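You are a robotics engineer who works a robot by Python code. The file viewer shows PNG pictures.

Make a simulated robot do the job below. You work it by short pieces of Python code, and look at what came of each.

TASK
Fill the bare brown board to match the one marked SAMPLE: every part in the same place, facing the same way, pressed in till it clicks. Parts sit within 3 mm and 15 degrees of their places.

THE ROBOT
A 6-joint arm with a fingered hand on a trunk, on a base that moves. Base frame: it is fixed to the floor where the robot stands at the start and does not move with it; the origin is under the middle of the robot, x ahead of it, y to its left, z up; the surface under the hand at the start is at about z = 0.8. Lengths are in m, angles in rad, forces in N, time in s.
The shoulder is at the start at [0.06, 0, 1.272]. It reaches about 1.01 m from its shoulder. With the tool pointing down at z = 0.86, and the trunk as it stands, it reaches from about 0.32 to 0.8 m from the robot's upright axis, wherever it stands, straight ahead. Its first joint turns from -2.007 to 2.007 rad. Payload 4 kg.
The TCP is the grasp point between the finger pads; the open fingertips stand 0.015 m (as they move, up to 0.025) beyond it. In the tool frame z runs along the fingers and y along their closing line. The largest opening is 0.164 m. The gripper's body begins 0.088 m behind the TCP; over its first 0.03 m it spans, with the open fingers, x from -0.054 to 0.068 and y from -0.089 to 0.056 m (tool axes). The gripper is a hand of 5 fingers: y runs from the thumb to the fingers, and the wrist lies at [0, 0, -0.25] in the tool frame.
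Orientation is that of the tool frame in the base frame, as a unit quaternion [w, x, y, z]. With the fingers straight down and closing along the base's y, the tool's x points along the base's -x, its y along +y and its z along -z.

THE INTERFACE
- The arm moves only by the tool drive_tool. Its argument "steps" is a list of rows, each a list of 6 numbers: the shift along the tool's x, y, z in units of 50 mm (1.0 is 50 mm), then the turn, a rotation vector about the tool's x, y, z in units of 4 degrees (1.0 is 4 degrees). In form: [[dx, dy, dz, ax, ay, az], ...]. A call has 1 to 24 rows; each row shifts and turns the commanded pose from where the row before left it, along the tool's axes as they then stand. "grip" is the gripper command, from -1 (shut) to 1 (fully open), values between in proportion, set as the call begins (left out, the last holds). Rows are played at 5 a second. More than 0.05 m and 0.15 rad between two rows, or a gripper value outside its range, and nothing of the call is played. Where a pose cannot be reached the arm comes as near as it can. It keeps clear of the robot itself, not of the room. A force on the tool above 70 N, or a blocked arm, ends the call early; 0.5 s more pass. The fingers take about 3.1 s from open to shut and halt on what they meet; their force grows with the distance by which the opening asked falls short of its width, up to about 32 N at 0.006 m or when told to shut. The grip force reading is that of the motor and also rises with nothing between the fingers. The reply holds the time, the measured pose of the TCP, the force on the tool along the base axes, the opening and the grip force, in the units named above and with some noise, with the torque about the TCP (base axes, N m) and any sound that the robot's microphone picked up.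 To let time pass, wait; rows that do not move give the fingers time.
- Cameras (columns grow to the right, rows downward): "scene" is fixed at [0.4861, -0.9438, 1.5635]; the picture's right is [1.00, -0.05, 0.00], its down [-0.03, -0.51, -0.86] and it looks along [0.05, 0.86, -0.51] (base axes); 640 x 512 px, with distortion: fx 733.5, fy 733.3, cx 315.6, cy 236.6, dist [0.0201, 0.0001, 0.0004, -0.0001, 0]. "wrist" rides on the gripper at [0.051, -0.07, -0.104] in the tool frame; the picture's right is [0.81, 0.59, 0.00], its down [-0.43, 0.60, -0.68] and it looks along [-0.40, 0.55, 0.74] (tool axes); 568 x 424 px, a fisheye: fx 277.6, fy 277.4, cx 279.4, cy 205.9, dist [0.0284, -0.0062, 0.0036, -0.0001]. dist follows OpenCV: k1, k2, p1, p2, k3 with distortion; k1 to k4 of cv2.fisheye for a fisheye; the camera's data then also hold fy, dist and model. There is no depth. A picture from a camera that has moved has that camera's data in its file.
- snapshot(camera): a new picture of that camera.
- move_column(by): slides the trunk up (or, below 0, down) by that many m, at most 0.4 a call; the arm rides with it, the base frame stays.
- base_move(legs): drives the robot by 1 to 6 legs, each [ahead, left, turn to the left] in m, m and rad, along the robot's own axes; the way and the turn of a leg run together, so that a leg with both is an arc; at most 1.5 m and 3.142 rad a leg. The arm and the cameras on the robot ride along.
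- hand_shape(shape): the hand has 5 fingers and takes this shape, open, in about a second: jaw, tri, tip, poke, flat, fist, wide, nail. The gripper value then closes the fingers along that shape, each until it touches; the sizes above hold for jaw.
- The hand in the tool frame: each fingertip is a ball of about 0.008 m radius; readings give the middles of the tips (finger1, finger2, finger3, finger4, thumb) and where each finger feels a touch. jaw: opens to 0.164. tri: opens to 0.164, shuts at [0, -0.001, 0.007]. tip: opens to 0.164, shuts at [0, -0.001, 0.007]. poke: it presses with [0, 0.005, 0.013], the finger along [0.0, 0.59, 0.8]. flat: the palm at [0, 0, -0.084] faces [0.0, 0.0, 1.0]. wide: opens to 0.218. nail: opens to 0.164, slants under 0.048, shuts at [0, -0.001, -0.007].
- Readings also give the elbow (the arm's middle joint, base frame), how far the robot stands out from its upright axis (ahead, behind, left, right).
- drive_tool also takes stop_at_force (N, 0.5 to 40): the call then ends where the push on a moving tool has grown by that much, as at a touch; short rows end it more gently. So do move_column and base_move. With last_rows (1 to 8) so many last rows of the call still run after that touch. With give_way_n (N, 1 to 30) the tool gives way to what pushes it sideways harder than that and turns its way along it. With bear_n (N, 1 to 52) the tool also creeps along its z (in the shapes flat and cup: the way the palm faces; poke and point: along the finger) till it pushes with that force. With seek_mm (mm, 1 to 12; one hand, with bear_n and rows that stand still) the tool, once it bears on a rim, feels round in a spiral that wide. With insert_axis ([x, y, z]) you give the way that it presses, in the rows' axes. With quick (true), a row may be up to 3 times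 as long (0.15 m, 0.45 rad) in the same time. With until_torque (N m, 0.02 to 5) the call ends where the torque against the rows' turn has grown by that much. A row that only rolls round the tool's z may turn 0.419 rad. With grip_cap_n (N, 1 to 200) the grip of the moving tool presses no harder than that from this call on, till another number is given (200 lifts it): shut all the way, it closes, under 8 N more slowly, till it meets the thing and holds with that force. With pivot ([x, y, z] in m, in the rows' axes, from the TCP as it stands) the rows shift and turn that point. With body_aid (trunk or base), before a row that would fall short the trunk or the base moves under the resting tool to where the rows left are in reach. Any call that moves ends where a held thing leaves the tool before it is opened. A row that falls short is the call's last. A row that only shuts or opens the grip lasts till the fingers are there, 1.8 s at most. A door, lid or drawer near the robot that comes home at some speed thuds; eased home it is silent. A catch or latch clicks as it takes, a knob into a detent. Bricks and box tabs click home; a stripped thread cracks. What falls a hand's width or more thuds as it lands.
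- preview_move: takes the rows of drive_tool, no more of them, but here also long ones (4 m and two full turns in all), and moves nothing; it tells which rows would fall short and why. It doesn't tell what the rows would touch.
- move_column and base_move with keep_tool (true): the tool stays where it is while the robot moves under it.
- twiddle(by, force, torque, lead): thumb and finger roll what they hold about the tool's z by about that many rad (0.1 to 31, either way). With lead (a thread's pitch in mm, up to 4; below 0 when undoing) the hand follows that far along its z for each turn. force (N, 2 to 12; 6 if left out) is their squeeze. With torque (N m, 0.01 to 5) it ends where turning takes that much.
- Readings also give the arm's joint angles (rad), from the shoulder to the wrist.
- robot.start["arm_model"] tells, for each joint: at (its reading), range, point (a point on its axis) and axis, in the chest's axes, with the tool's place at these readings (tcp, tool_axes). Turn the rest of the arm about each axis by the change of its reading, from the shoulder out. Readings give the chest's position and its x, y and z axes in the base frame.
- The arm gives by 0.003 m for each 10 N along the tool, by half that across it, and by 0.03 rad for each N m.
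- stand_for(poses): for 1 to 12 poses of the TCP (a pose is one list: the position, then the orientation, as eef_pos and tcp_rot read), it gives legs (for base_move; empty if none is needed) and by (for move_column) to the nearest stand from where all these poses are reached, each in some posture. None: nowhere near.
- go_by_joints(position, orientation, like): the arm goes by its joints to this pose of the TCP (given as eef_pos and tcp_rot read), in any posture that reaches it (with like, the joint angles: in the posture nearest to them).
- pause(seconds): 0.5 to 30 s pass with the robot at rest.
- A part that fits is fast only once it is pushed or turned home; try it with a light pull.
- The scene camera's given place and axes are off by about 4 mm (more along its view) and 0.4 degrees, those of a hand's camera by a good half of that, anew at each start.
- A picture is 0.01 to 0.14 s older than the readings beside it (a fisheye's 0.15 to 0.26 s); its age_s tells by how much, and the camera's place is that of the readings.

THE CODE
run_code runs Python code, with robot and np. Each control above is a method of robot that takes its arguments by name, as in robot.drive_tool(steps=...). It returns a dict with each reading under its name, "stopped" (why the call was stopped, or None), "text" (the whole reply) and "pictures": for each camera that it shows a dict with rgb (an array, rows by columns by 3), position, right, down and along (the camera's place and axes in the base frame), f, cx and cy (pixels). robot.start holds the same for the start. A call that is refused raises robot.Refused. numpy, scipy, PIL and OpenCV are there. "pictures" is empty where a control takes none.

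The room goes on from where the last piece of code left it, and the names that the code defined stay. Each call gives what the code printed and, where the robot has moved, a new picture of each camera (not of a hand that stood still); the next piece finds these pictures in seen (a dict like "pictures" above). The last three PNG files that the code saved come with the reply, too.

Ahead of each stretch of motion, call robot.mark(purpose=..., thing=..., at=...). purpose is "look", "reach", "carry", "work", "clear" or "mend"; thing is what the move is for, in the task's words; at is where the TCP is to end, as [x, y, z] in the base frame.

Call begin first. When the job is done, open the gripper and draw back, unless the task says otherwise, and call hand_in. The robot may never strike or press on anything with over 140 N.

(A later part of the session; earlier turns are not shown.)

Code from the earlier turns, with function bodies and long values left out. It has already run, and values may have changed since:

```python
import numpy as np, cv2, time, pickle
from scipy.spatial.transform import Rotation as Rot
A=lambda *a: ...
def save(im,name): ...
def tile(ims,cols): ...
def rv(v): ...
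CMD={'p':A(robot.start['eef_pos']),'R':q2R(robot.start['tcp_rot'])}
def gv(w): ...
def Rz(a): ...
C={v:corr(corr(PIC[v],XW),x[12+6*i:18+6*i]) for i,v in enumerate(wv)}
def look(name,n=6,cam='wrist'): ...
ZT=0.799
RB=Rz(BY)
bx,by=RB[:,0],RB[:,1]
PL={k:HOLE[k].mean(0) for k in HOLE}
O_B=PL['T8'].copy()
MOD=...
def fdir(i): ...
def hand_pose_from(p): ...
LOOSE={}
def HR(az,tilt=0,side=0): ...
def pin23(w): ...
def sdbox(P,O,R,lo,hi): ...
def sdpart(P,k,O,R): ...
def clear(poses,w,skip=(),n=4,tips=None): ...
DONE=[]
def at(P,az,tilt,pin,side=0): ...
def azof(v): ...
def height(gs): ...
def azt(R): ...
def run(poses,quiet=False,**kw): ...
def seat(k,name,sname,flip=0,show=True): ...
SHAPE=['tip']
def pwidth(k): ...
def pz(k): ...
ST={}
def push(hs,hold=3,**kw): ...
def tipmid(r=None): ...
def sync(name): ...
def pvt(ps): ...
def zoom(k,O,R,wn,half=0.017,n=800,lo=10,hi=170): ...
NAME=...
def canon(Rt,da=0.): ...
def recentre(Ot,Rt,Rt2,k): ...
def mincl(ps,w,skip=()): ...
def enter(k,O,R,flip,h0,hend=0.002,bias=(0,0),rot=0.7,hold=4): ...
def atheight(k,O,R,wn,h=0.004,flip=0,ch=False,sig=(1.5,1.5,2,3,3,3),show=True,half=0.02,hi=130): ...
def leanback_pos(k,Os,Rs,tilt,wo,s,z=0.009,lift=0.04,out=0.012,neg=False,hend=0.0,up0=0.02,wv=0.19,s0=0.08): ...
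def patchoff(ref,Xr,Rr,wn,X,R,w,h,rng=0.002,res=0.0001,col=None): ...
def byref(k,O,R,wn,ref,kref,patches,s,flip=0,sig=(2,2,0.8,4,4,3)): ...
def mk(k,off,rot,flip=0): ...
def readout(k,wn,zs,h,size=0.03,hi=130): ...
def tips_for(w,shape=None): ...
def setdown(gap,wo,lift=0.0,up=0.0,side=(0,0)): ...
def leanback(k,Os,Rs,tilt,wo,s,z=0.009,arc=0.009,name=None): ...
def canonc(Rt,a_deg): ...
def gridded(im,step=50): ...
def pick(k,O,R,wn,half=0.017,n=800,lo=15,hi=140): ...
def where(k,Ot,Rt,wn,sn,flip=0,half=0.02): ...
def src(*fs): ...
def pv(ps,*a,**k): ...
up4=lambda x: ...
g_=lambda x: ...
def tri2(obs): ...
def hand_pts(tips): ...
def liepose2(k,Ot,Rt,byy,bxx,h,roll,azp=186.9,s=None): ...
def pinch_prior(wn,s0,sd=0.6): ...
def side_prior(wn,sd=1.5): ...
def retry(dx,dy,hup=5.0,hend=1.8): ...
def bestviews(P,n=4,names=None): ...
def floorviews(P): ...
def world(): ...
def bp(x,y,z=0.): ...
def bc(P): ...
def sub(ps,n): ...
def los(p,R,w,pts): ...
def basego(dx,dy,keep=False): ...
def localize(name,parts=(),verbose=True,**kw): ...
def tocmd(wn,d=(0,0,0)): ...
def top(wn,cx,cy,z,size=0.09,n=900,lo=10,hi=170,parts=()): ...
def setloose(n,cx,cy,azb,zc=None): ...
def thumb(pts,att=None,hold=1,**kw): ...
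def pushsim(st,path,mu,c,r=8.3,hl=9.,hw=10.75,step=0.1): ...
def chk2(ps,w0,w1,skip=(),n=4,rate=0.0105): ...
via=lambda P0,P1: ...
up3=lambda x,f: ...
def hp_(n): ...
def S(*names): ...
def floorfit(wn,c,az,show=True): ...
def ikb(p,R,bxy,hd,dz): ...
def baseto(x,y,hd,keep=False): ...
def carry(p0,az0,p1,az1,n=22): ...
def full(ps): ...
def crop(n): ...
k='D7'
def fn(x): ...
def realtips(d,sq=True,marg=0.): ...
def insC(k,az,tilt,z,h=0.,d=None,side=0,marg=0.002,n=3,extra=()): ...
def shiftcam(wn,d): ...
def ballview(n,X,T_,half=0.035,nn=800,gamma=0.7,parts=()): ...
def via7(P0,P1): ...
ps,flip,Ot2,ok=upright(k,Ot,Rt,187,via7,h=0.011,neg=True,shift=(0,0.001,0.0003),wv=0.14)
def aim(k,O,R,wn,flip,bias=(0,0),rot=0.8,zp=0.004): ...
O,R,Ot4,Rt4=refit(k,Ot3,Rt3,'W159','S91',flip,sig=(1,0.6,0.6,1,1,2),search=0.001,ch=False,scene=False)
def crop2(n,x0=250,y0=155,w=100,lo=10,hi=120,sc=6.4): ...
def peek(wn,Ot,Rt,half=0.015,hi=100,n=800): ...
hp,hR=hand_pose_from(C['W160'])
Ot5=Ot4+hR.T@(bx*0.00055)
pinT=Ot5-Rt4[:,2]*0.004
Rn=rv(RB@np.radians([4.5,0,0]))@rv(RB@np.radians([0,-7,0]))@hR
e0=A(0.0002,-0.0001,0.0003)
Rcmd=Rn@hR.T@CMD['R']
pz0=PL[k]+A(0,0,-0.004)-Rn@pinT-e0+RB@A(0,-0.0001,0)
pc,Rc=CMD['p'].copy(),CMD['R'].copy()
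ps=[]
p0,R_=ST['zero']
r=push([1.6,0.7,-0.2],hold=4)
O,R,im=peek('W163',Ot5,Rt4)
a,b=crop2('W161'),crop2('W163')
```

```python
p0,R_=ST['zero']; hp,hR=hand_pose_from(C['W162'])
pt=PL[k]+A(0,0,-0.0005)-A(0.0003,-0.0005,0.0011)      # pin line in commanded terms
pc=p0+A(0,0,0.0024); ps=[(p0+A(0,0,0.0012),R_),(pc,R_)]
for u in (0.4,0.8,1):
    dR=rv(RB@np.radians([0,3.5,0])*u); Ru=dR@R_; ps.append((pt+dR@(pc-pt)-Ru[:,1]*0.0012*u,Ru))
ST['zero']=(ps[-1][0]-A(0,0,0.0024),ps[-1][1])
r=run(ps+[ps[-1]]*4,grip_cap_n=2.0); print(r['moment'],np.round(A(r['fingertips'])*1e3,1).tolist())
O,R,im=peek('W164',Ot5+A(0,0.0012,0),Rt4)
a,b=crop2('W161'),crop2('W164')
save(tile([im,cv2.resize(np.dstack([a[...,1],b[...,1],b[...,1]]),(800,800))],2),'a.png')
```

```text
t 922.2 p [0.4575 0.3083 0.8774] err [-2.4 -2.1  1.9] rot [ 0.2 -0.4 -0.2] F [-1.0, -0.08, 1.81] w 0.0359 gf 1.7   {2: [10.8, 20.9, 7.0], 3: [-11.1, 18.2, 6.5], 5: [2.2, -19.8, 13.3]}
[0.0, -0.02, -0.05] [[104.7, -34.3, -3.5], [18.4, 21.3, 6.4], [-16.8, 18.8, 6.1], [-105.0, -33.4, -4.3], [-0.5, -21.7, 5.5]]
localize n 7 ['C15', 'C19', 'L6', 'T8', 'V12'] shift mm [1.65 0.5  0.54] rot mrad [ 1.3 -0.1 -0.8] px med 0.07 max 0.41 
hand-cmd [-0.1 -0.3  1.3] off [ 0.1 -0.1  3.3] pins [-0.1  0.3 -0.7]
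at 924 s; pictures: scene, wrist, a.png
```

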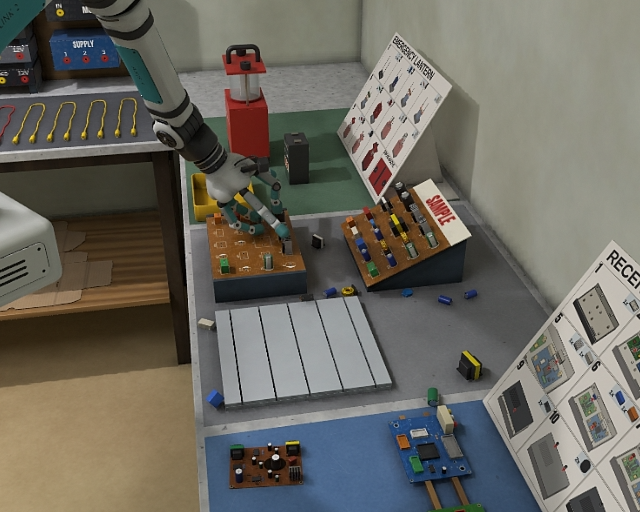

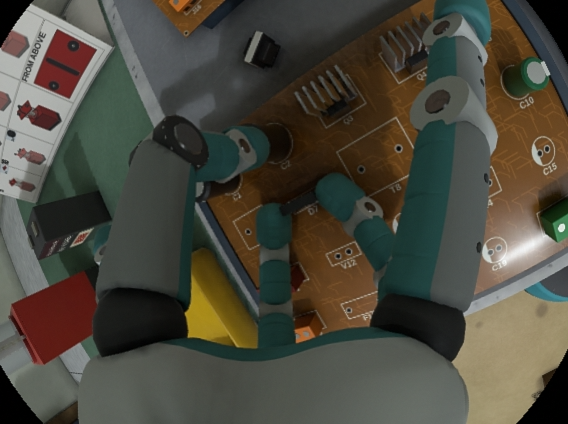

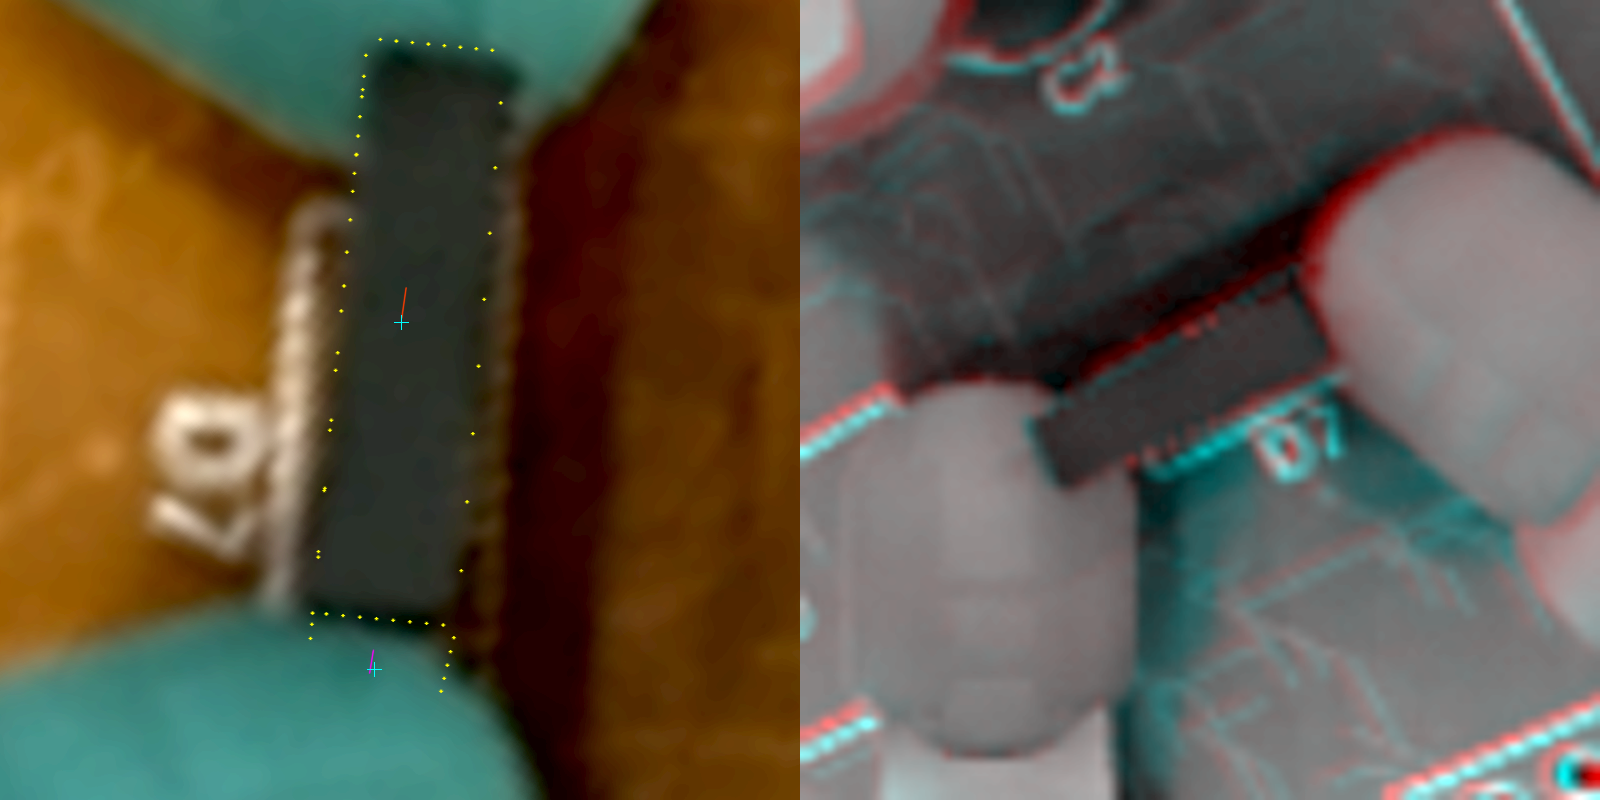

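```python
p0,R_=ST['zero']; pt=PL[k]+A(0,0,-0.002); dR=Rz(2.0); p0=pt+dR@(p0-pt)+RB@A(-0.0001,-0.0001,0); ST['zero']=(p0,dR@R_)
r=push([3.4,4.1,4.1,3.4,2.6,1.8],hold=4); print(r['moment'],np.round(A(r['fingertips'])*1e3,1).tolist())
O,R,im=peek('W165',Ot5+A(0,0.0012,0),Rt4)
a,b=crop2('W164'),crop2('W165')
save(tile([im,cv2.resize(np.dstack([a[...,1],b[...,1],b[...,1]]),(800,800))],2),'a.png')
```

```text
t 928.2 p [0.4581 0.3091 0.8777] err [-1.7 -1.7  2.8] rot [ 0.  -0.4 -0.1] F [-0.84, 0.14, 4.03] w 0.0361 gf 1.9   {2: [11.3, 21.5, 6.0], 3: [-11.3, 20.3, 5.9], 5: [3.4, -23.1, 14.2]}
[-0.02, -0.1, -0.01] [[106.1, -33.7, -4.5], [18.6, 21.1, 6.2], [-16.4, 20.5, 7.0], [-106.3, -35.3, -4.8], [0.3, -23.1, 5.9]]
localize n 7 ['C15', 'F17', 'L6', 'T8', 'V12'] shift mm [ 1.86 -0.36 -0.3 ] rot mrad [ 1.9  1.1 -0.9] px med 0.05 max 0.37 
hand-cmd [-0.3 -0.2  1.4] off [-0.3 -0.1  2.8] pins [-0.5  0.3 -1.2]
at 930 s; pictures: scene, wrist, a.png
```

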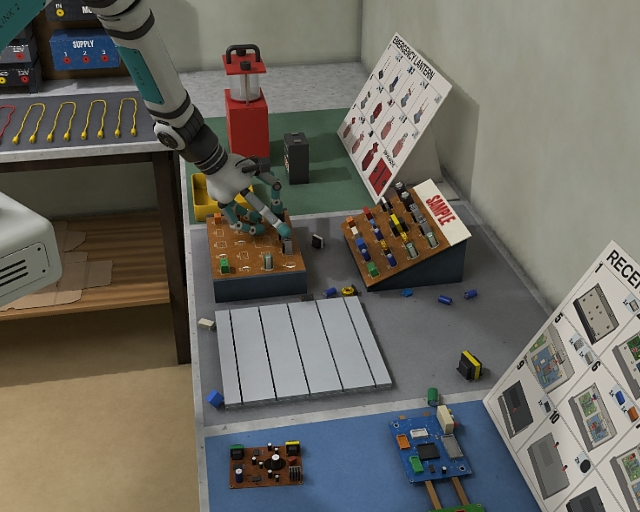

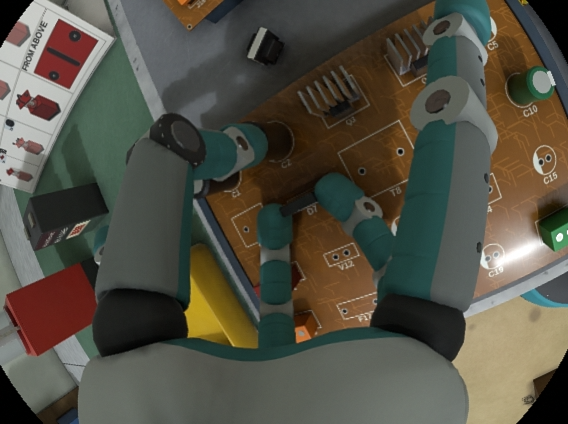

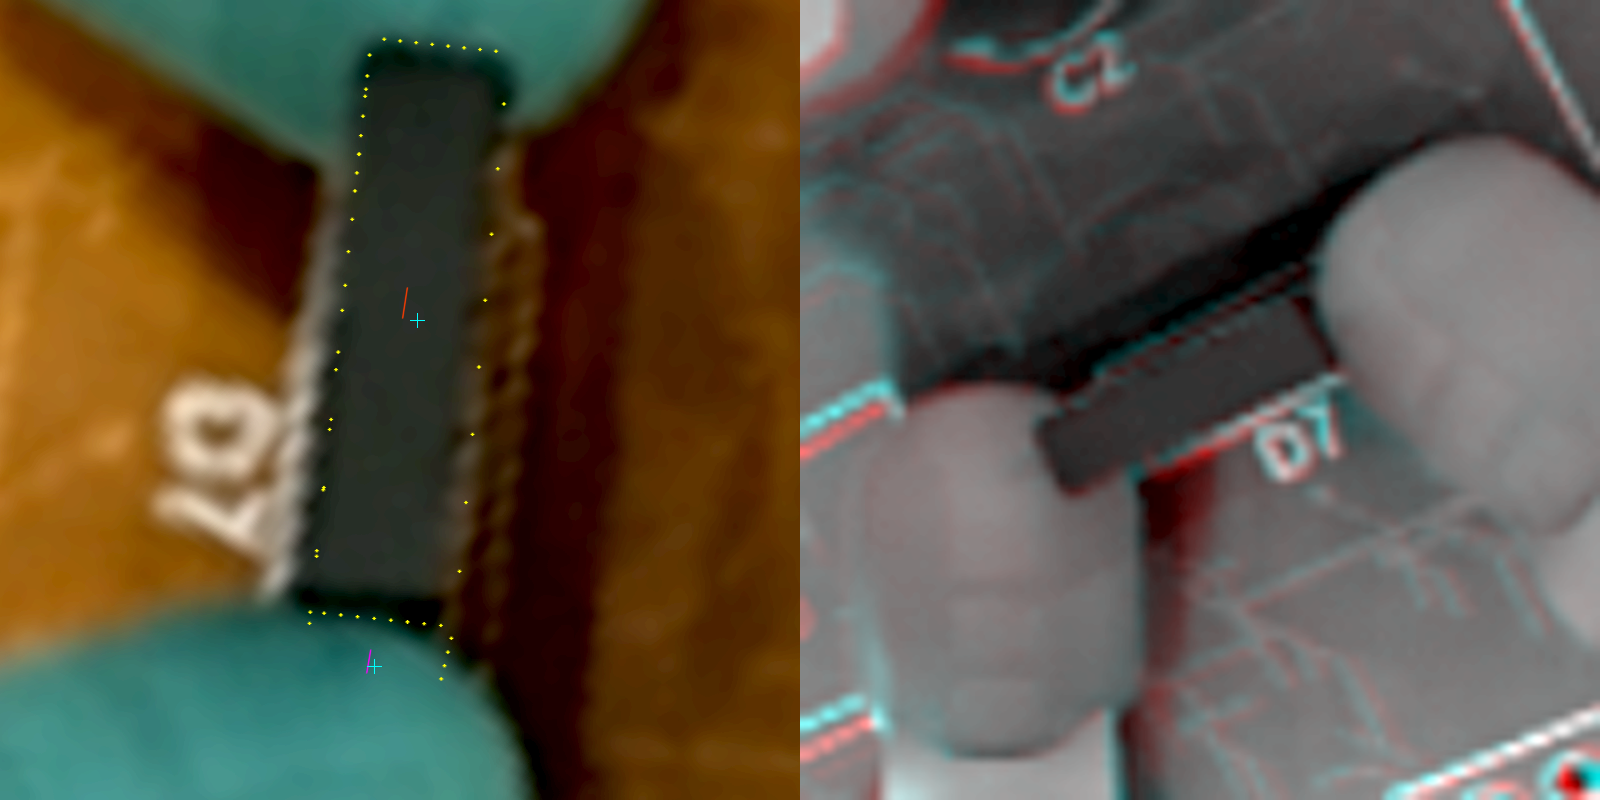

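```python
p0=CMD['p'].copy(); Rc=CMD['R']
ps=[(p0+bx*0.0005+A(0,0,0.0002),Rc),(p0+bx*0.0005+A(0,0,0.0002),Rc)]
r=run(ps[:1],quiet=True)
ps=[(p0+bx*x/1e3+A(0,0,z/1e3),Rc) for x,z in ((1.8,0.6),(3.0,1.2),(3.3,1.5),(3.3,1.5),(3.3,1.5))]
r=run(ps,grip=gv(0.0466)); print(np.round(A(r['fingertips'])*1e3,1).tolist())
look('W166',10); look('S93',8,'scene'); localize('W166',[(k,PL[k],RB)]); hp,hR=hand_pose_from(C['W166']); T_=hp+A(r['fingertips'])@hR.T
print('tips',np.round((T_[[1,2,4]]-PL[k])@RB*1e3,1).tolist())
q,im=zoom(k,PL[k],RB,'W166',half=0.018,n=700,lo=12,hi=110)
save(tile([im,q['rgb'],ballview('S93',PL[k]+A(0,0,0.012),T_[[1,2]],half=0.025,nn=700,parts=[(k,PL[k],RB)])],3),'a.png')
```

```text
t 934.1 p [0.4608 0.3099 0.8764] err [-2.3 -1.3 -0. ] rot [-0.  -0.3 -0.3] F [-0.16, -0.03, 0.24] w 0.0471 gf 0.1   {3: [-30.7, 50.3, -17.6]}
[[107.4, -34.7, -4.9], [19.5, 25.1, 6.9], [-20.1, 24.0, 6.6], [-112.0, -36.1, -8.8], [-0.2, -30.2, 6.2]]
localize n 7 ['C15', 'F17', 'L6', 'T8', 'V12'] shift mm [ 0.51  0.09 -1.69] rot mrad [-5.1  1.3 -0.8] px med 0.11 max 0.43 
tips [[0.5, -20.1, 10.7], [0.7, 19.3, 14.0], [44.8, -1.9, 44.6]]
at 934 s; pictures: scene, wrist
```

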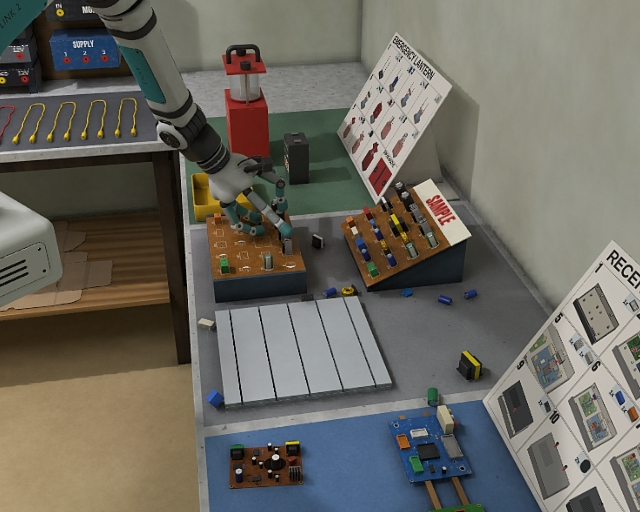

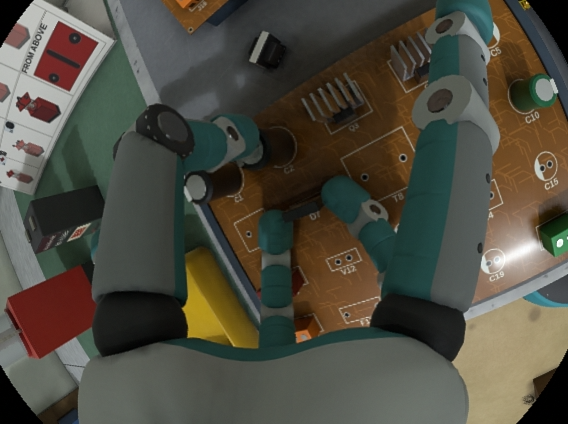

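```python
x=seat(k,'W166',None,flip,show=False)
Os=PL[k]+RB@A(x[3],x[4],x[0])/1e3; Rs=rv(RB@np.radians([x[1],x[2],x[5]]))@RB@Rz(flip)
q,im=zoom(k,Os,Rs,'W166',half=0.018,n=660,lo=12,hi=110)
save(tile([im,q['rgb'],ballview('S93',PL[k]+A(0,0,0.012),T_[[1,2]],half=0.025,nn=660,parts=[(k,PL[k],RB)])],3),'a.png')
```

```text
seat D7 gap 1.0 tilt -0.7 -1.8 off 0.2 -0.1 yaw -3.7 score 0.31
at 934 s; pictures: a.png
```

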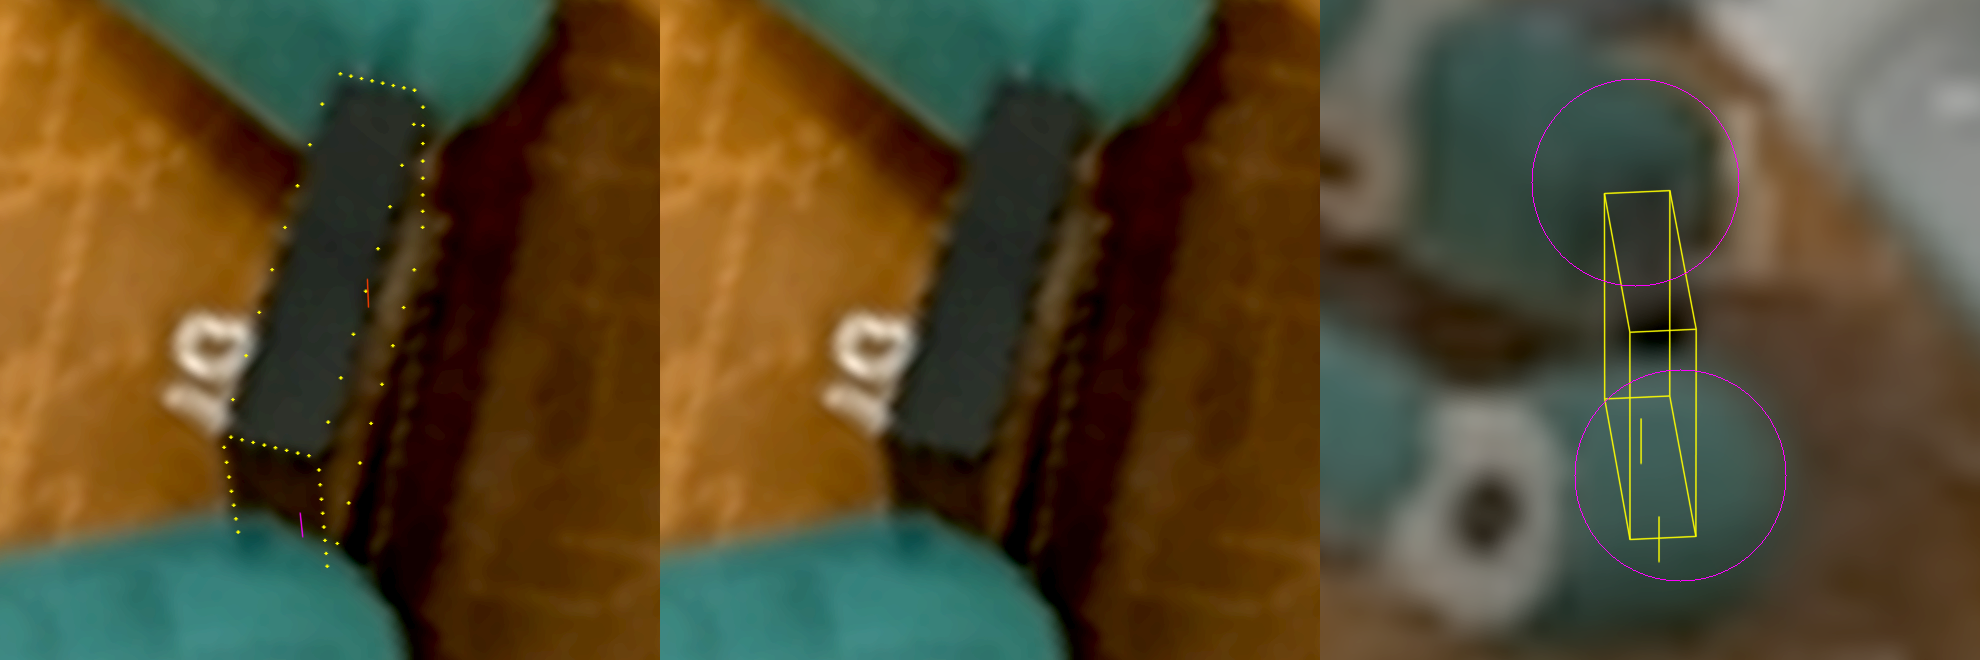

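```python
sync('W166'); DONE.append('D7')
wp=0.014; pinp=pin23(wp); Rp_=HR(186.9,37); top_=PL[k]+A(0,0,0.019)+RB@A(-0.0005,0,0)
pin0=tipmid(); P0=CMD['p']+CMD['R']@pin0; Rc=CMD['R']
ps=[]
for u,dz in ((0.15,0.005),(0.6,0.012),(1,0.018)):
    Ru=Rc@rv(Rot.from_matrix(Rc.T@Rp_).as_rotvec()*u); ps.append((P0+A(0,0,dz)-Ru@pin0,Ru))
pH=top_+A(0,0,0.0115)-Rp_@pinp
ps2=[(ps[-1][0]+(pH-ps[-1][0])*u,Rp_) for u in (0.1,0.4,0.75,1,1,1)]
print(clear(ps,0.047,n=3),clear(ps2[-1:],wp,n=3),clear([(pH-A(0,0,0.008),Rp_)],wp,n=3,skip=['bD7']),pvt(ps+ps2))
robot.mark(purpose='reach',thing=NAME[k],at=list(pH))
r=run(ps,quiet=True); r=run(ps2,grip=gv(wp),grip_cap_n=6)
look('W167',8); localize('W167',[(k,PL[k],RB)]); hp,hR=hand_pose_from(C['W167']); T_=hp+A(r['fingertips'])@hR.T
print('hand-cmd',np.round((hp-CMD['p'])*1e3,1),'tips',np.round((T_[[1,2,4]]-PL[k])@RB*1e3,1).tolist())
save(ballview('W167',PL[k]+A(0,0,0.02),T_[[1,2]],half=0.025,nn=700,parts=[(k,Os,Rs)]),'a.png')
```

```text
[(-1.0, 'bD7', 'f3.0', 0), (5.2, 'bC11', 'f3.1', 0), (7.7, 'bC2', 'th.0', 0)] [(4.5, 'bD7', 'f2.0', 0), (8.0, 'bC2', 'th.0', 0), (14.5, 'bC11', 'f3.1', 0)] [(2.2, 'bC2', 'th.0', 0), (7.5, 'bC11', 'f3.1', 0), (14.5, 'board', 'f2.0', 0)] every row is in reach
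t 936.7 p [0.449  0.3093 0.8885] err [-2.7 -1.8  0.6] rot [-0.  -0.2 -0.1] F [-0.14, 0.13, -0.16] w 0.0153 gf 0.0   
localize n 5 ['C15', 'F17', 'L6', 'T8'] shift mm [ 1.4  -0.06 -0.63] rot mrad [-0.6  0.1 -2.3] px med 0.10 max 0.32 
hand-cmd [ 0.1  0.1 -0.3] tips [[-0.6, -7.8, 30.8], [-0.5, 8.8, 31.3], [20.8, 0.4, 47.6]]
at 937 s; pictures: scene, wrist, a.png
```

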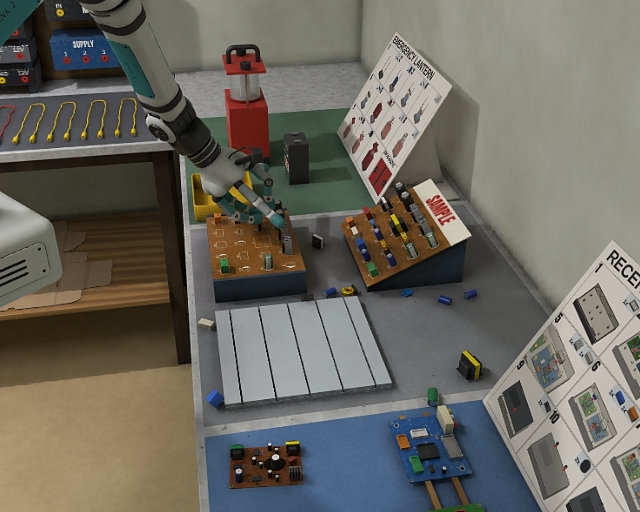

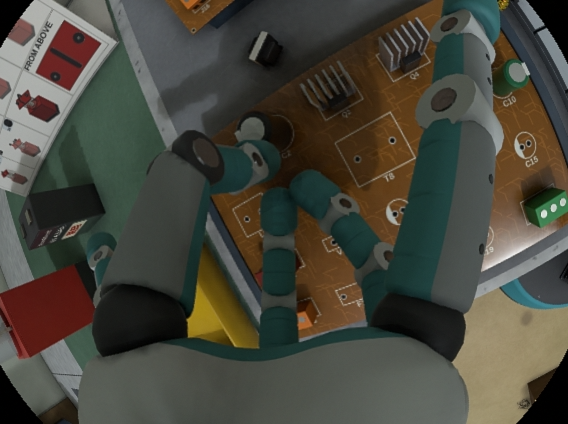

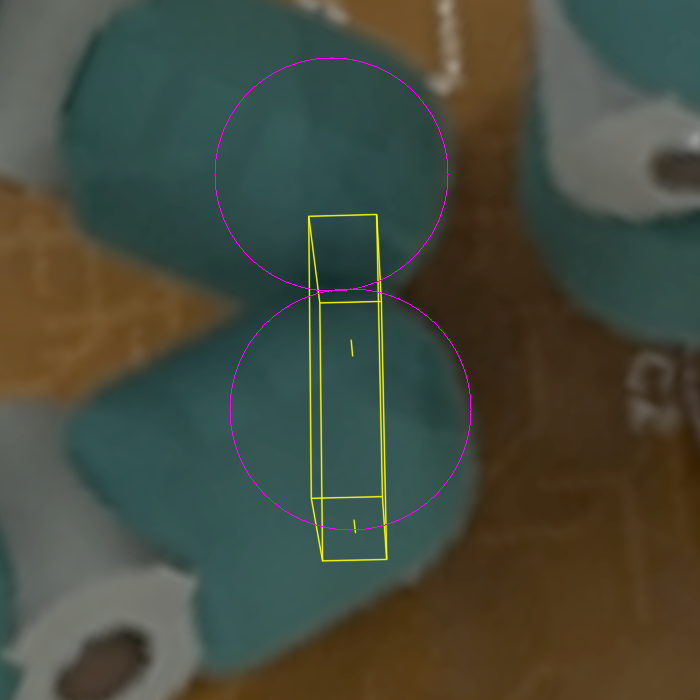

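```python
p0=CMD['p'].copy(); Rc=CMD['R']
ps=[(p0-A(0,0,d/1e3)-bx*max(0,d-4.5)*0.00025,Rc) for d in (2.5,4.2,5.5,6.7,7.8,8.6)]
robot.mark(purpose='work',thing=NAME[k],at=list(ps[-1][0]))
r=run(ps+[ps[-1]]*3); print(np.round(A(r['fingertips'])[[1,2,4]]*1e3,1).tolist())
```

```text
t 939.0 p [0.4492 0.3098 0.8823] err [-1.5 -1.2  3. ] rot [ 0.2 -0.3 -0.2] F [0.16, 0.7, 8.52] w 0.0148 gf 0.1  HEARD snap {2: [8.5, 16.4, 11.0], 3: [-7.2, 17.7, 11.2]}
[[9.8, 9.5, 5.6], [-7.8, 9.5, 5.4], [-0.3, -15.2, 5.9]]
at 939 s; pictures: scene, wrist
```

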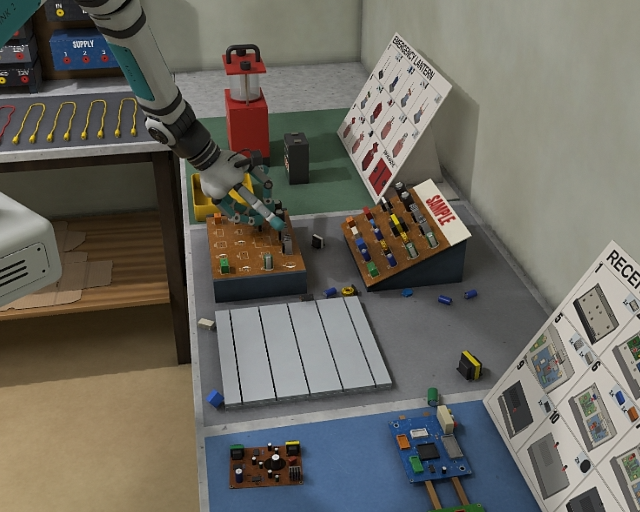

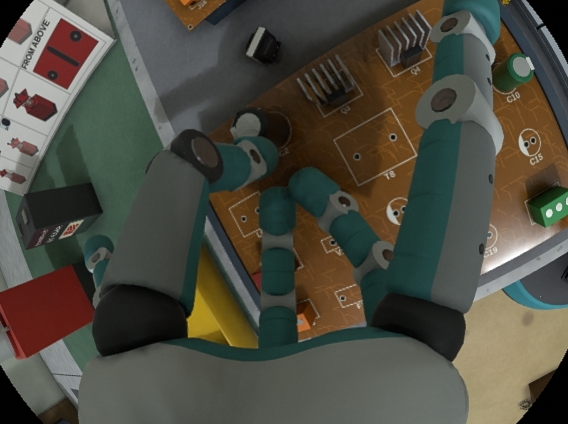

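```python
REM=[kk for kk in PL if kk not in DONE]; print(REM)
for n,o_ in LOOSE.items():
    h_=height(MOD[o_['k']]['g'])/1e3; print(n,o_['k'],o_.get('for'),np.round(bc(o_['O']+o_['R'][:,2]*h_/2)),'axis az %.0f el %.0f'%(azof(o_['R'][:,2])-6.9,np.degrees(np.arcsin(o_['R'][2,2]))),'y az %.0f el %.0f'%(azof(o_['R'][:,1])-6.9,np.degrees(np.arcsin(o_['R'][2,1]))))
for kk in REM: print(kk,MOD[kk]['g'],'pitch %.1f'%MOD[kk]['pitch'],'pw %.1f pz %.1f'%(pwidth(kk)*1e3,pz(kk)*1e3))
```

```text
['C5', 'L6', 'T8', 'L9', 'V12', 'C13', 'L14', 'C15', 'F17', 'K18', 'C19']
grn2 C5 C5 [ 200. -429.    8.] axis az -108 el 0 y az 162 el 0
blu1 C13 None [ 298. -195.    6.] axis az 137 el -0 y az 47 el -1
blu2 C13 None [ 349. -187.    6.] axis az -163 el -3 y az 107 el -1
T8 T8 None [ 275. -381.   17.] axis az -171 el 88 y az 105 el -0
L6 L6 None [112.  31.  14.] axis az 51 el 76 y az 123 el -4
V12 V12 None [ 242. -157.    3.] axis az 37 el 0 y az -53 el 0
K18 K18 None [-117. -378.   13.] axis az 163 el 57 y az -148 el -22
F17 F17 None [-120. -185.    5.] axis az 55 el 0 y az -35 el 0
tor1 L9 None [  59. -151.   12.] axis az 85 el -42 y az -5 el -0
tor2 L9 None [ 139. -138.    6.] axis az -172 el -5 y az 98 el -0
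blu3 C13 None [ 104. -135.    7.] axis az -156 el 0 y az 114 el 0
C5 [('c', 7.4, 0, 24.1), ('c', 5.1, 24.09, 24.8), ('b', -3.4040000000000004, 3.4040000000000004, 5.032000000000001, 7.622000000000001, 0.5, 24.8)] pitch 7.5 pw 14.8 pz 19.8
L6 [('b', np.float64(-3.280407669245032), np.float64(3.280407669245032), np.float64(-11.774423814700809), np.float64(11.774423814700809), 0, np.float64(20.830954634685554)), ('b', np.float64(-8.123436957427948), np.float64(8.123436957427948), np.float64(-7.162087133493788), np.float64(7.162087133493788), 0, np.float64(12.890335002878228))] pitch 13.0 pw 23.5 pz 15.8
T8 [('b', np.float64(-4.316600150683417), np.float64(4.316600150683417), np.float64(-17.87196568399879), np.float64(17.87196568399879), 0, np.float64(27.369599744271756)), ('b', np.float64(-13.152050083647307), np.float64(13.152050083647307), np.float64(-10.958273283040198), np.float64(10.958273283040198), 0, np.float64(21.781949310799813))] pitch 24.0 pw 35.7 pz 22.4
L9 [('b', -5.5, 5.5, -10.65, 10.65, 0, 3), ('d', 10.35, 14.2, 7.8)] pitch 14.0 pw 20.7 pz 14.2
V12 [('b', np.float64(-2.2279258926511285), np.float64(2.2279258926511285), np.float64(-5.315970043300485), np.float64(5.315970043300485), 0, np.float64(3.687889168885123)), ('d', np.float64(9.044190508401227), np.float64(11.198478199966363), np.float64(5.117766518283475))] pitch 8.0 pw 18.1 pz 11.2
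C13 [('c', 6, 0, 20.7), ('c', 4.1, 20.689999999999998, 21.3), ('b', -2.7600000000000002, 2.7600000000000002, 3.96, 6.18, 0.5, 21.3)] pitch 5.6 pw 12.0 pz 16.3
L14 [('b', -5.5, 5.5, -10.65, 10.65, 0, 3), ('d', 10.35, 14.2, 7.8)] pitch 14.0 pw 20.7 pz 14.2
C15 [('c', 6, 0, 20.7), ('c', 4.1, 20.689999999999998, 21.3), ('b', -2.7600000000000002, 2.7600000000000002, 3.96, 6.18, 0.5, 21.3)] pitch 5.6 pw 12.0 pz 16.3
F17 [('b', np.float64(-4.795365557353782), np.float64(4.795365557353782), np.float64(-12.801067463761042), np.float64(12.801067463761042), 0, np.float64(13.357547243311725))] pitch 22.5 pw 25.6 pz 8.4
K18 [('b', np.float64(-7.134159064022284), np.float64(7.134159064022284), np.float64(-9.104104901064698), np.float64(9.104104901064698), 0, np.float64(15.581812517537054))] pitch 12.0 pw 18.2 pz 10.6
C19 [('c', 6, 0, 20.7), ('c', 4.1, 20.689999999999998, 21.3), ('b', -2.7600000000000002, 2.7600000000000002, 3.96, 6.18, 0.5, 21.3)] pitch 5.6 pw 12.0 pz 16.3
at 939 s; pictures: none, as the robot has not moved
```

```python
def sqtips(d,sq=1.0,marg=0.):
    x=d/2+0.0068+marg; rho=x/0.5878; y=0.809*rho-0.005*sq
    f=A(0.112,-0.0365,-0.0105)*(1-sq)+A(0.095,-0.031,0.002)*sq
    return A([f,[x,y,0.007-0.0012*sq],[-x,y,0.007-0.0012*sq],f*A(-1,1,1),[0,-(rho-0.0095*sq),0.007-0.003*sq]])
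_hp2=hand_pts
def hand_pts(tips):
    P_,r_,nm_=_hp2(tips); tips=A(tips); r_=r_+0.001*A([n_.endswith('.1') for n_ in nm_]); E_=[];N_=[]
    if SHAPE[0]!='nail':
        for i,nn in ((1,'f2'),(2,'f3'),(4,'th')):
            e=fdir(i); t=np.cross(A(0,0,1),e)
            for s in (-1,1): E_.append(tips[i]+t*s*0.0036-e*0.0005+A(0,0,0.0078)); N_.append(nn+'.n')
    return (np.r_[P_,E_],np.r_[r_,np.full(len(E_),0.001)],list(nm_)+N_) if E_ else (P_,r_,nm_)
def blockers(k,az,tilt,z,d=None,h=0.,side=0,marg=0.002,thr=0.5):
    d=d or pwidth(k); X=[];rr=[];nms=[]
    for sq,mg,hs in ((1,0,(h,)),(0,marg,(h+0.001,h+0.012,h+0.025))):
        T=sqtips(d,sq,mg); Pp,r_,nm=hand_pts(T)
        for hh in hs:
            p,R=at(PL[k]+A(0,0,z+hh),az,tilt,T[[1,2]].mean(0),side); X.append(p+Pp@R.T); rr.append(r_); nms+=nm
    X=np.concatenate(X); rr=np.concatenate(rr); out={}
    for j in PL:
        if j==k: continue
        e=(sdpart(X,j,PL[j],RB)-rr)*1e3
        if e.min()<thr: out[j]=(round(float(e.min())),nms[int(e.argmin())][:2])
    e=(sdbox(X,O_B,RB,(-0.1,-0.121,-0.05),(0.064,0.121,0))-rr)*1e3
    if e.min()<thr: out['board']=(round(float(e.min())),nms[int(e.argmin())][:2])
    return out
ZP_={'C5':20.8,'L6':17.3,'T8':23.5,'L9':14.2,'L14':14.2,'V12':11.2,'C13':17.5,'C15':17.5,'C19':17.5,'F17':10.2,'K18':12.2}
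def fmt(b): return ' '.join('%s%s%d%s'%('*' if (j in DONE or j=='board') else '',j,v[0],v[1]) if v[0]<0 else '%s%s~%s'%('*' if (j in DONE or j=='board') else '',j,v[1]) for j,v in b.items()) or '-'
for kk in REM:
    for az in (186.9,6.9):
        print(kk,int(az),' | '.join('%d: %s'%(t,fmt(blockers(kk,az,t,ZP_[kk]/1e3))) for t in ((32,38,44) if kk not in('L6','T8','K18') else (10,25,38))))
```

```text
C5 186 32: - | 38: L9~f3 | 44: L9-3f3
C5 6 32: - | 38: - | 44: -
L6 186 10: *C1-15th *Q3-6f1 | 25: *C1-5th | 38: -
L6 6 10: *C11-1th | 25: *C2-6f3 | 38: *C2-12f3
T8 186 10: - | 25: - | 38: -
T8 6 10: - | 25: - | 38: *C2-3f2 *Q4-2f3
L9 186 32: *Q4~th C15-1f2 | 38: C15-5f2 | 44: C15-8f2
L9 6 32: *Q3-1f2 *Q4~f2 C5-5f3 | 38: *Q3-3f2 *Q4~f2 C5-8f3 | 44: *Q3-5f2 *Q4~f2 C5-10f3
V12 186 32: K18~f2 | 38: K18-2f2 | 44: *J16-2f3 F17-1f3 K18-5f2
V12 6 32: L6-2f2 T8-10f3 | 38: L6-5f2 T8-12f3 | 44: L6-8f2 T8-12f3
C13 186 32: - | 38: - | 44: C19-2f2
C13 6 32: T8-5f3 | 38: T8-7f3 | 44: *D7-1f2 T8-8f3
L14 186 32: - | 38: *J20-1f2 | 44: K18-1f3 *J20-4f2
L14 6 32: T8-8f2 | 38: T8-11f2 *C10-1f3 | 44: T8-12f2 *C10-2f3
C15 186 32: - | 38: - | 44: *J20-1f3
C15 6 32: L9~f2 | 38: L9-3f2 | 44: L9-6f2
F17 186 32: - | 38: - | 44: -
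F17 6 32: *C11-3f2 C13-1f3 | 38: *C11-6f2 C13-3f3 | 44: T8~f3 *C11-10f2 C13-4f3
K18 186 10: *C11-1f4 C13-9th C15-3f1 | 25: C13-1th | 38: -
K18 6 10: - | 25: - | 38: V12-1f2 L14-2f3
C19 186 32: - | 38: - | 44: -
C19 6 32: - | 38: - | 44: C13-1f2 L14~f3
at 939 s; pictures: none, as the robot has not moved
```

```python
print(list(world().keys()))
def gpose(n,sg,t,s,z=None,pin=None,yaw=0.,side=0.):
    """pinch across the part's width; t is the hand's world tilt about the pinch line"""
    o=LOOSE[n]; y=o['R'][:,1]*sg; P=o['O']+o['R'][:,2]*s
    if z is not None: P[2]=max(P[2],ZT+z)
    az=azof(y)-90+yaw; sd=np.degrees(np.arcsin(y[2]))
    R=min((HR(az,t,v*sd+side) for v in (1,-1)),key=lambda R:abs((R[:,0]-y)[2]) if not side else 0)
    return P,R
def intilt(n,R):
    a=LOOSE[n]['R'][:,2]; return np.degrees(np.arctan2(-(R[:,1]@a),-(R[:,2]@a)))
def gclear(n,P,R,d,marg=0.0025,skip=(),lifts=(0,0.015,0.035),dirn=(0,0,1),nn=2):
    T=sqtips(d,0,marg); p=P-R@T[[1,2]].mean(0)
    a=clear([(p+A(dirn)*h,R) for h in lifts],0.05,skip=[n,'table']+list(skip),n=nn,tips=T)
    T2=sqtips(d,0.8); p2=P-R@T2[[1,2]].mean(0); b=clear([(p2,R)],0.05,skip=[n,'table']+list(skip),n=1,tips=T2)
    Pp,r_,nm=hand_pts(T); i=[j for j in range(len(nm)) if nm[j][:2] not in('f2','f3')]; lo=((p+Pp[i]@R.T)[:,2]-r_[i]).min()-ZT
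    return min(a[0],b[0])[:3],round(lo*1e3)
for n,s in (('L6',0.0173),('T8',0.0235),('K18',0.012)):
    for sg in (1,-1):
        print(n,sg,'az %.0f'%(azt(gpose(n,sg,0,s)[1])[0]-6.9),' | '.join('%d(%.0f): %s'%(t,intilt(n,gpose(n,sg,t,s)[1]),gclear(n,*gpose(n,sg,t,s),pwidth(LOOSE[n]['k']))) for t in (0,10,20,30,40,50)))
```

```text
['table', 'plate', 'board', 'sample', 'stand', 'wall', 'poster2', 'poster1', 'bin', 'battery', 'lantern', 'pcb', 'sC1', 'sC2', 'sQ3', 'sQ4', 'sC5', 'sL6', 'sD7', 'sT8', 'sL9', 'sC10', 'sC11', 'sV12', 'sC13', 'sL14', 'sC15', 'sJ16', 'sF17', 'sK18', 'sC19', 'sJ20', 'grn2', 'blu1', 'blu2', 'T8', 'L6', 'V12', 'K18', 'F17', 'tor1', 'tor2', 'blu3', 'bC1', 'bC11', 'bJ20', 'bJ16', 'bQ3', 'bQ4', 'bC10', 'bC2', 'bD7']
L6 1 az 33 0(-13): ((-32.2, 'board', 'f1.0'), 11) | 10(-3): ((-24.5, 'board', 'f1.0'), 23) | 20(7): ((-15.8, 'bC1', 'f1.1'), 34) | 30(17): ((-20.3, 'bC1', 'f1.1'), 45) | 40(27): ((-18.8, 'bC1', 'f1.1'), 54) | 50(37): ((-13.4, 'bC1', 'f1.0'), 62)
L6 -1 az -147 0(13): ((-16.5, 'stand', 'f1.0'), 11) | 10(23): ((-7.1, 'sample', 'f1.0'), 23) | 20(33): ((-9.4, 'board', 'f3.1'), 34) | 30(43): ((-14.6, 'board', 'f3.1'), 45) | 40(53): ((-20.8, 'board', 'f3.2'), 54) | 50(63): ((-28.0, 'board', 'f3.2'), 62)
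T8 1 az 15 0(2): ((10.8, 'grn2', 'th.n'), 18) | 10(12): ((19.1, 'poster2', 'f3.2'), 33) | 20(22): ((20.9, 'poster2', 'f3.2'), 47) | 30(32): ((22.7, 'poster2', 'f3.2'), 61) | 40(42): ((-1.4, 'wall', 'body.1'), 73) | 50(52): ((-35.5, 'wall', 'body.1'), 83)
T8 -1 az -165 0(-2): ((-5.8, 'poster2', 'f1.1'), 18) | 10(8): ((-12.9, 'poster2', 'f1.1'), 33) | 20(18): ((-16.4, 'poster2', 'f1.1'), 47) | 30(28): ((-15.6, 'poster2', 'f1.1'), 61) | 40(38): ((-15.0, 'poster2', 'f1.1'), 73) | 50(48): ((-11.9, 'poster2', 'f1.0'), 83)
K18 1 az 122 0(-24): ((1.1, 'plate', 'f3.n'), -18) | 10(-15): ((1.4, 'plate', 'f3.0'), -7) | 20(-6): ((1.5, 'plate', 'f3.0'), 5) | 30(4): ((1.2, 'plate', 'f3.0'), 17) | 40(13): ((0.8, 'plate', 'f3.0'), 28) | 50(22): ((0.4, 'plate', 'f3.0'), 39)
K18 -1 az -58 0(24): ((0.4, 'plate', 'f2.n'), -18) | 10(33): ((0.4, 'plate', 'f2.n'), -7) | 20(43): ((0.5, 'plate', 'f2.0'), 5) | 30(52): ((-0.1, 'plate', 'f2.0'), 17) | 40(60): ((-0.8, 'plate', 'f2.0'), 28) | 50(69): ((-2.0, 'plate', 'f2.0'), 39)
at 939 s; pictures: none, as the robot has not moved
```

```python
for n in ('grn2','blu1','blu2','blu3','tor2','tor1','V12','F17'):
    kk=LOOSE[n]['k']; s={'C5':0.016,'C13':0.013,'L9':0.0142,'V12':0.0112,'F17':0.008}[kk]
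    for sg in (1,-1):
        o_=LOOSE[n]; az_=azt(gpose(n,sg,0,s)[1])[0]; opt='A' if np.cos(np.radians(az_-azof(o_['R'][:,2])))>0 else 'B'
        print(n,opt,'az %.0f'%(az_-6.9),' | '.join('%d: %.0f %s %s'%((t,)+gclear(n,*gpose(n,sg,t,s,z=0.009),pwidth(kk))[0]) for t in (3,12,22,32,42,52)))
im=top('W132' if 0 else 'W3',150,-150,5,size=0.45,n=900) if 0 else None
```

```text
grn2 B az 72 3: -6 pcb th.0 | 12: -2 poster2 f4.0 | 22: -2 pcb th.0 | 32: -3 pcb th.0 | 42: -2 pcb th.0 | 52: 1 pcb th.0
grn2 A az -108 3: -10 pcb f2.1 | 12: -12 pcb f2.1 | 22: -14 pcb f2.1 | 32: -18 pcb f2.1 | 42: -19 pcb f2.1 | 52: -19 pcb f2.1
blu1 B az -43 3: -44 stand f1.1 | 12: -38 stand f1.1 | 22: -30 stand f1.1 | 32: -25 stand f1.0 | 42: -20 stand f1.0 | 52: -31 wall body.1
blu1 A az 137 3: -12 sample f3.2 | 12: -10 sample f3.2 | 22: -13 sample f3.2 | 32: -15 stand f3.2 | 42: -21 stand f3.2 | 52: -26 sC10 body.0
blu2 B az 17 3: -43 stand f1.0 | 12: -36 stand f1.0 | 22: -36 stand f1.0 | 32: -55 wall body.1 | 42: -91 wall body.1 | 52: -122 wall body.1
blu2 A az -163 3: -17 wall body.2 | 12: -18 stand f4.2 | 22: -27 stand f4.2 | 32: -34 stand f4.1 | 42: -36 stand f4.1 | 52: -39 stand f4.1
blu3 B az 24 3: -32 board f1.0 | 12: -29 board f1.0 | 22: -21 board f1.0 | 32: -15 board f1.0 | 42: -14 bQ4 f1.0 | 52: -18 sJ20 f3.2
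blu3 A az -156 3: -11 board f3.1 | 12: -13 board f3.1 | 22: -12 board f3.2 | 32: -10 board f3.1 | 42: -11 plate f2.1 | 52: -15 plate f2.1
tor2 B az 8 3: -13 board f1.0 | 12: -9 board f1.0 | 22: -5 sample f3.1 | 32: -9 sample f2.1 | 42: -18 stand f2.2 | 52: -31 sC10 body.0
tor2 A az -172 3: -17 stand th.1 | 12: -17 sJ20 th.1 | 22: -12 sJ20 th.1 | 32: -11 sJ20 th.0 | 42: -11 plate f2.1 | 52: -14 plate f2.1
tor1 B az -95 3: -32 board f4.0 | 12: -26 board f4.0 | 22: -18 board f4.0 | 32: -11 board th.0 | 42: -10 plate f2.1 | 52: -13 plate f2.1
tor1 A az 85 3: -10 plate th.n | 12: -13 board f2.1 | 22: -19 board f2.1 | 32: -26 board f2.1 | 42: -32 board f2.2 | 52: -36 board f2.2
V12 B az -143 3: -37 stand th.1 | 12: -30 stand th.1 | 22: -24 stand th.1 | 32: -18 stand th.1 | 42: -12 stand th.1 | 52: -10 sample f3.1
V12 A az 37 3: -24 stand f2.1 | 12: -29 stand f2.1 | 22: -36 stand f2.1 | 32: -43 stand f2.2 | 42: -48 stand f2.2 | 52: -52 stand f2.2
F17 B az -125 3: -15 board th.1 | 12: -10 plate f2.0 | 22: -10 plate f2.0 | 32: -10 plate f2.0 | 42: -10 plate f2.0 | 52: -10 plate f2.0
F17 A az 55 3: -10 plate f3.0 | 12: -11 plate f3.0 | 22: -11 plate f3.0 | 32: -12 plate f3.0 | 42: -13 plate f3.0 | 52: -14 plate f3.1
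at 939 s; pictures: none, as the robot has not moved
```

```python
def hmap(x0,x1,y0,y1,res=1.5,zs=np.arange(2,130,4.)):
    xs=np.arange(x1,x0,-res); ys=np.arange(y1,y0,-res); XX,YY=np.meshgrid(xs,ys,indexing='ij'); W=world(); W.pop('table')
    B0=O_B*A(1,1,0)+A(0,0,ZT)+(XX.ravel()[:,None]*bx+YY.ravel()[:,None]*by)/1e3; hi=np.zeros(len(B0)); lo=np.full(len(B0),999.)
    for kk,f in W.items():
        d0=np.minimum(f(B0+A(0,0,0.01)),f(B0+A(0,0,0.08))); idx=np.where(d0<0.07)[0]
        for z in zs:
            m=idx[f(B0[idx]+A(0,0,z/1e3))<0.0008]; hi[m]=np.maximum(hi[m],z); lo[m]=np.minimum(lo[m],z)
    im=cv2.applyColorMap(np.clip(hi*2,0,255).astype(np.uint8).reshape(XX.shape),cv2.COLORMAP_TURBO)[...,::-1].copy(); im[hi.reshape(XX.shape)==0]=(225,225,225)
    ov=((lo>8)&(hi>0)).reshape(XX.shape)&((np.add.outer(np.arange(len(xs)),np.arange(len(ys)))%4)==0); im[ov]=255
    sc=2; im=cv2.resize(im,None,fx=sc,fy=sc,interpolation=cv2.INTER_NEAREST); uv=lambda x,y:(int((y1-y)/res*sc),int((x1-x)/res*sc))
    for x in range(-150,int(x1),50):
        cv2.putText(im,str(x),(2,uv(x,0)[1]+4),0,0.4,(0,0,0),1)
        for y in range(-550,int(y1),50): cv2.circle(im,uv(x,y),1,(0,0,0),-1)
    for y in range(-550,int(y1),50): cv2.putText(im,str(y),(uv(0,y)[0]-16,im.shape[0]-4),0,0.4,(0,0,0),1)
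    for n,o_ in LOOSE.items():
        c=bc(o_['O']); t=bc(o_['O']+o_['R'][:,2]*0.03); cv2.arrowedLine(im,uv(*c[:2]),uv(*t[:2]),(255,0,0),1); cv2.putText(im,n,(uv(*c[:2])[0]+10,uv(*c[:2])[1]+14),0,0.45,(200,0,0),1)
    return im,uv
im,uv=hmap(-170,480,-560,300); save(im,'a.png')
save(cv2.resize(C['S93']['rgb'][150:450,180:580],None,fx=4,fy=4,interpolation=cv2.INTER_CUBIC),'b.png')
```

```text
at 939 s; pictures: a.png, b.png
```

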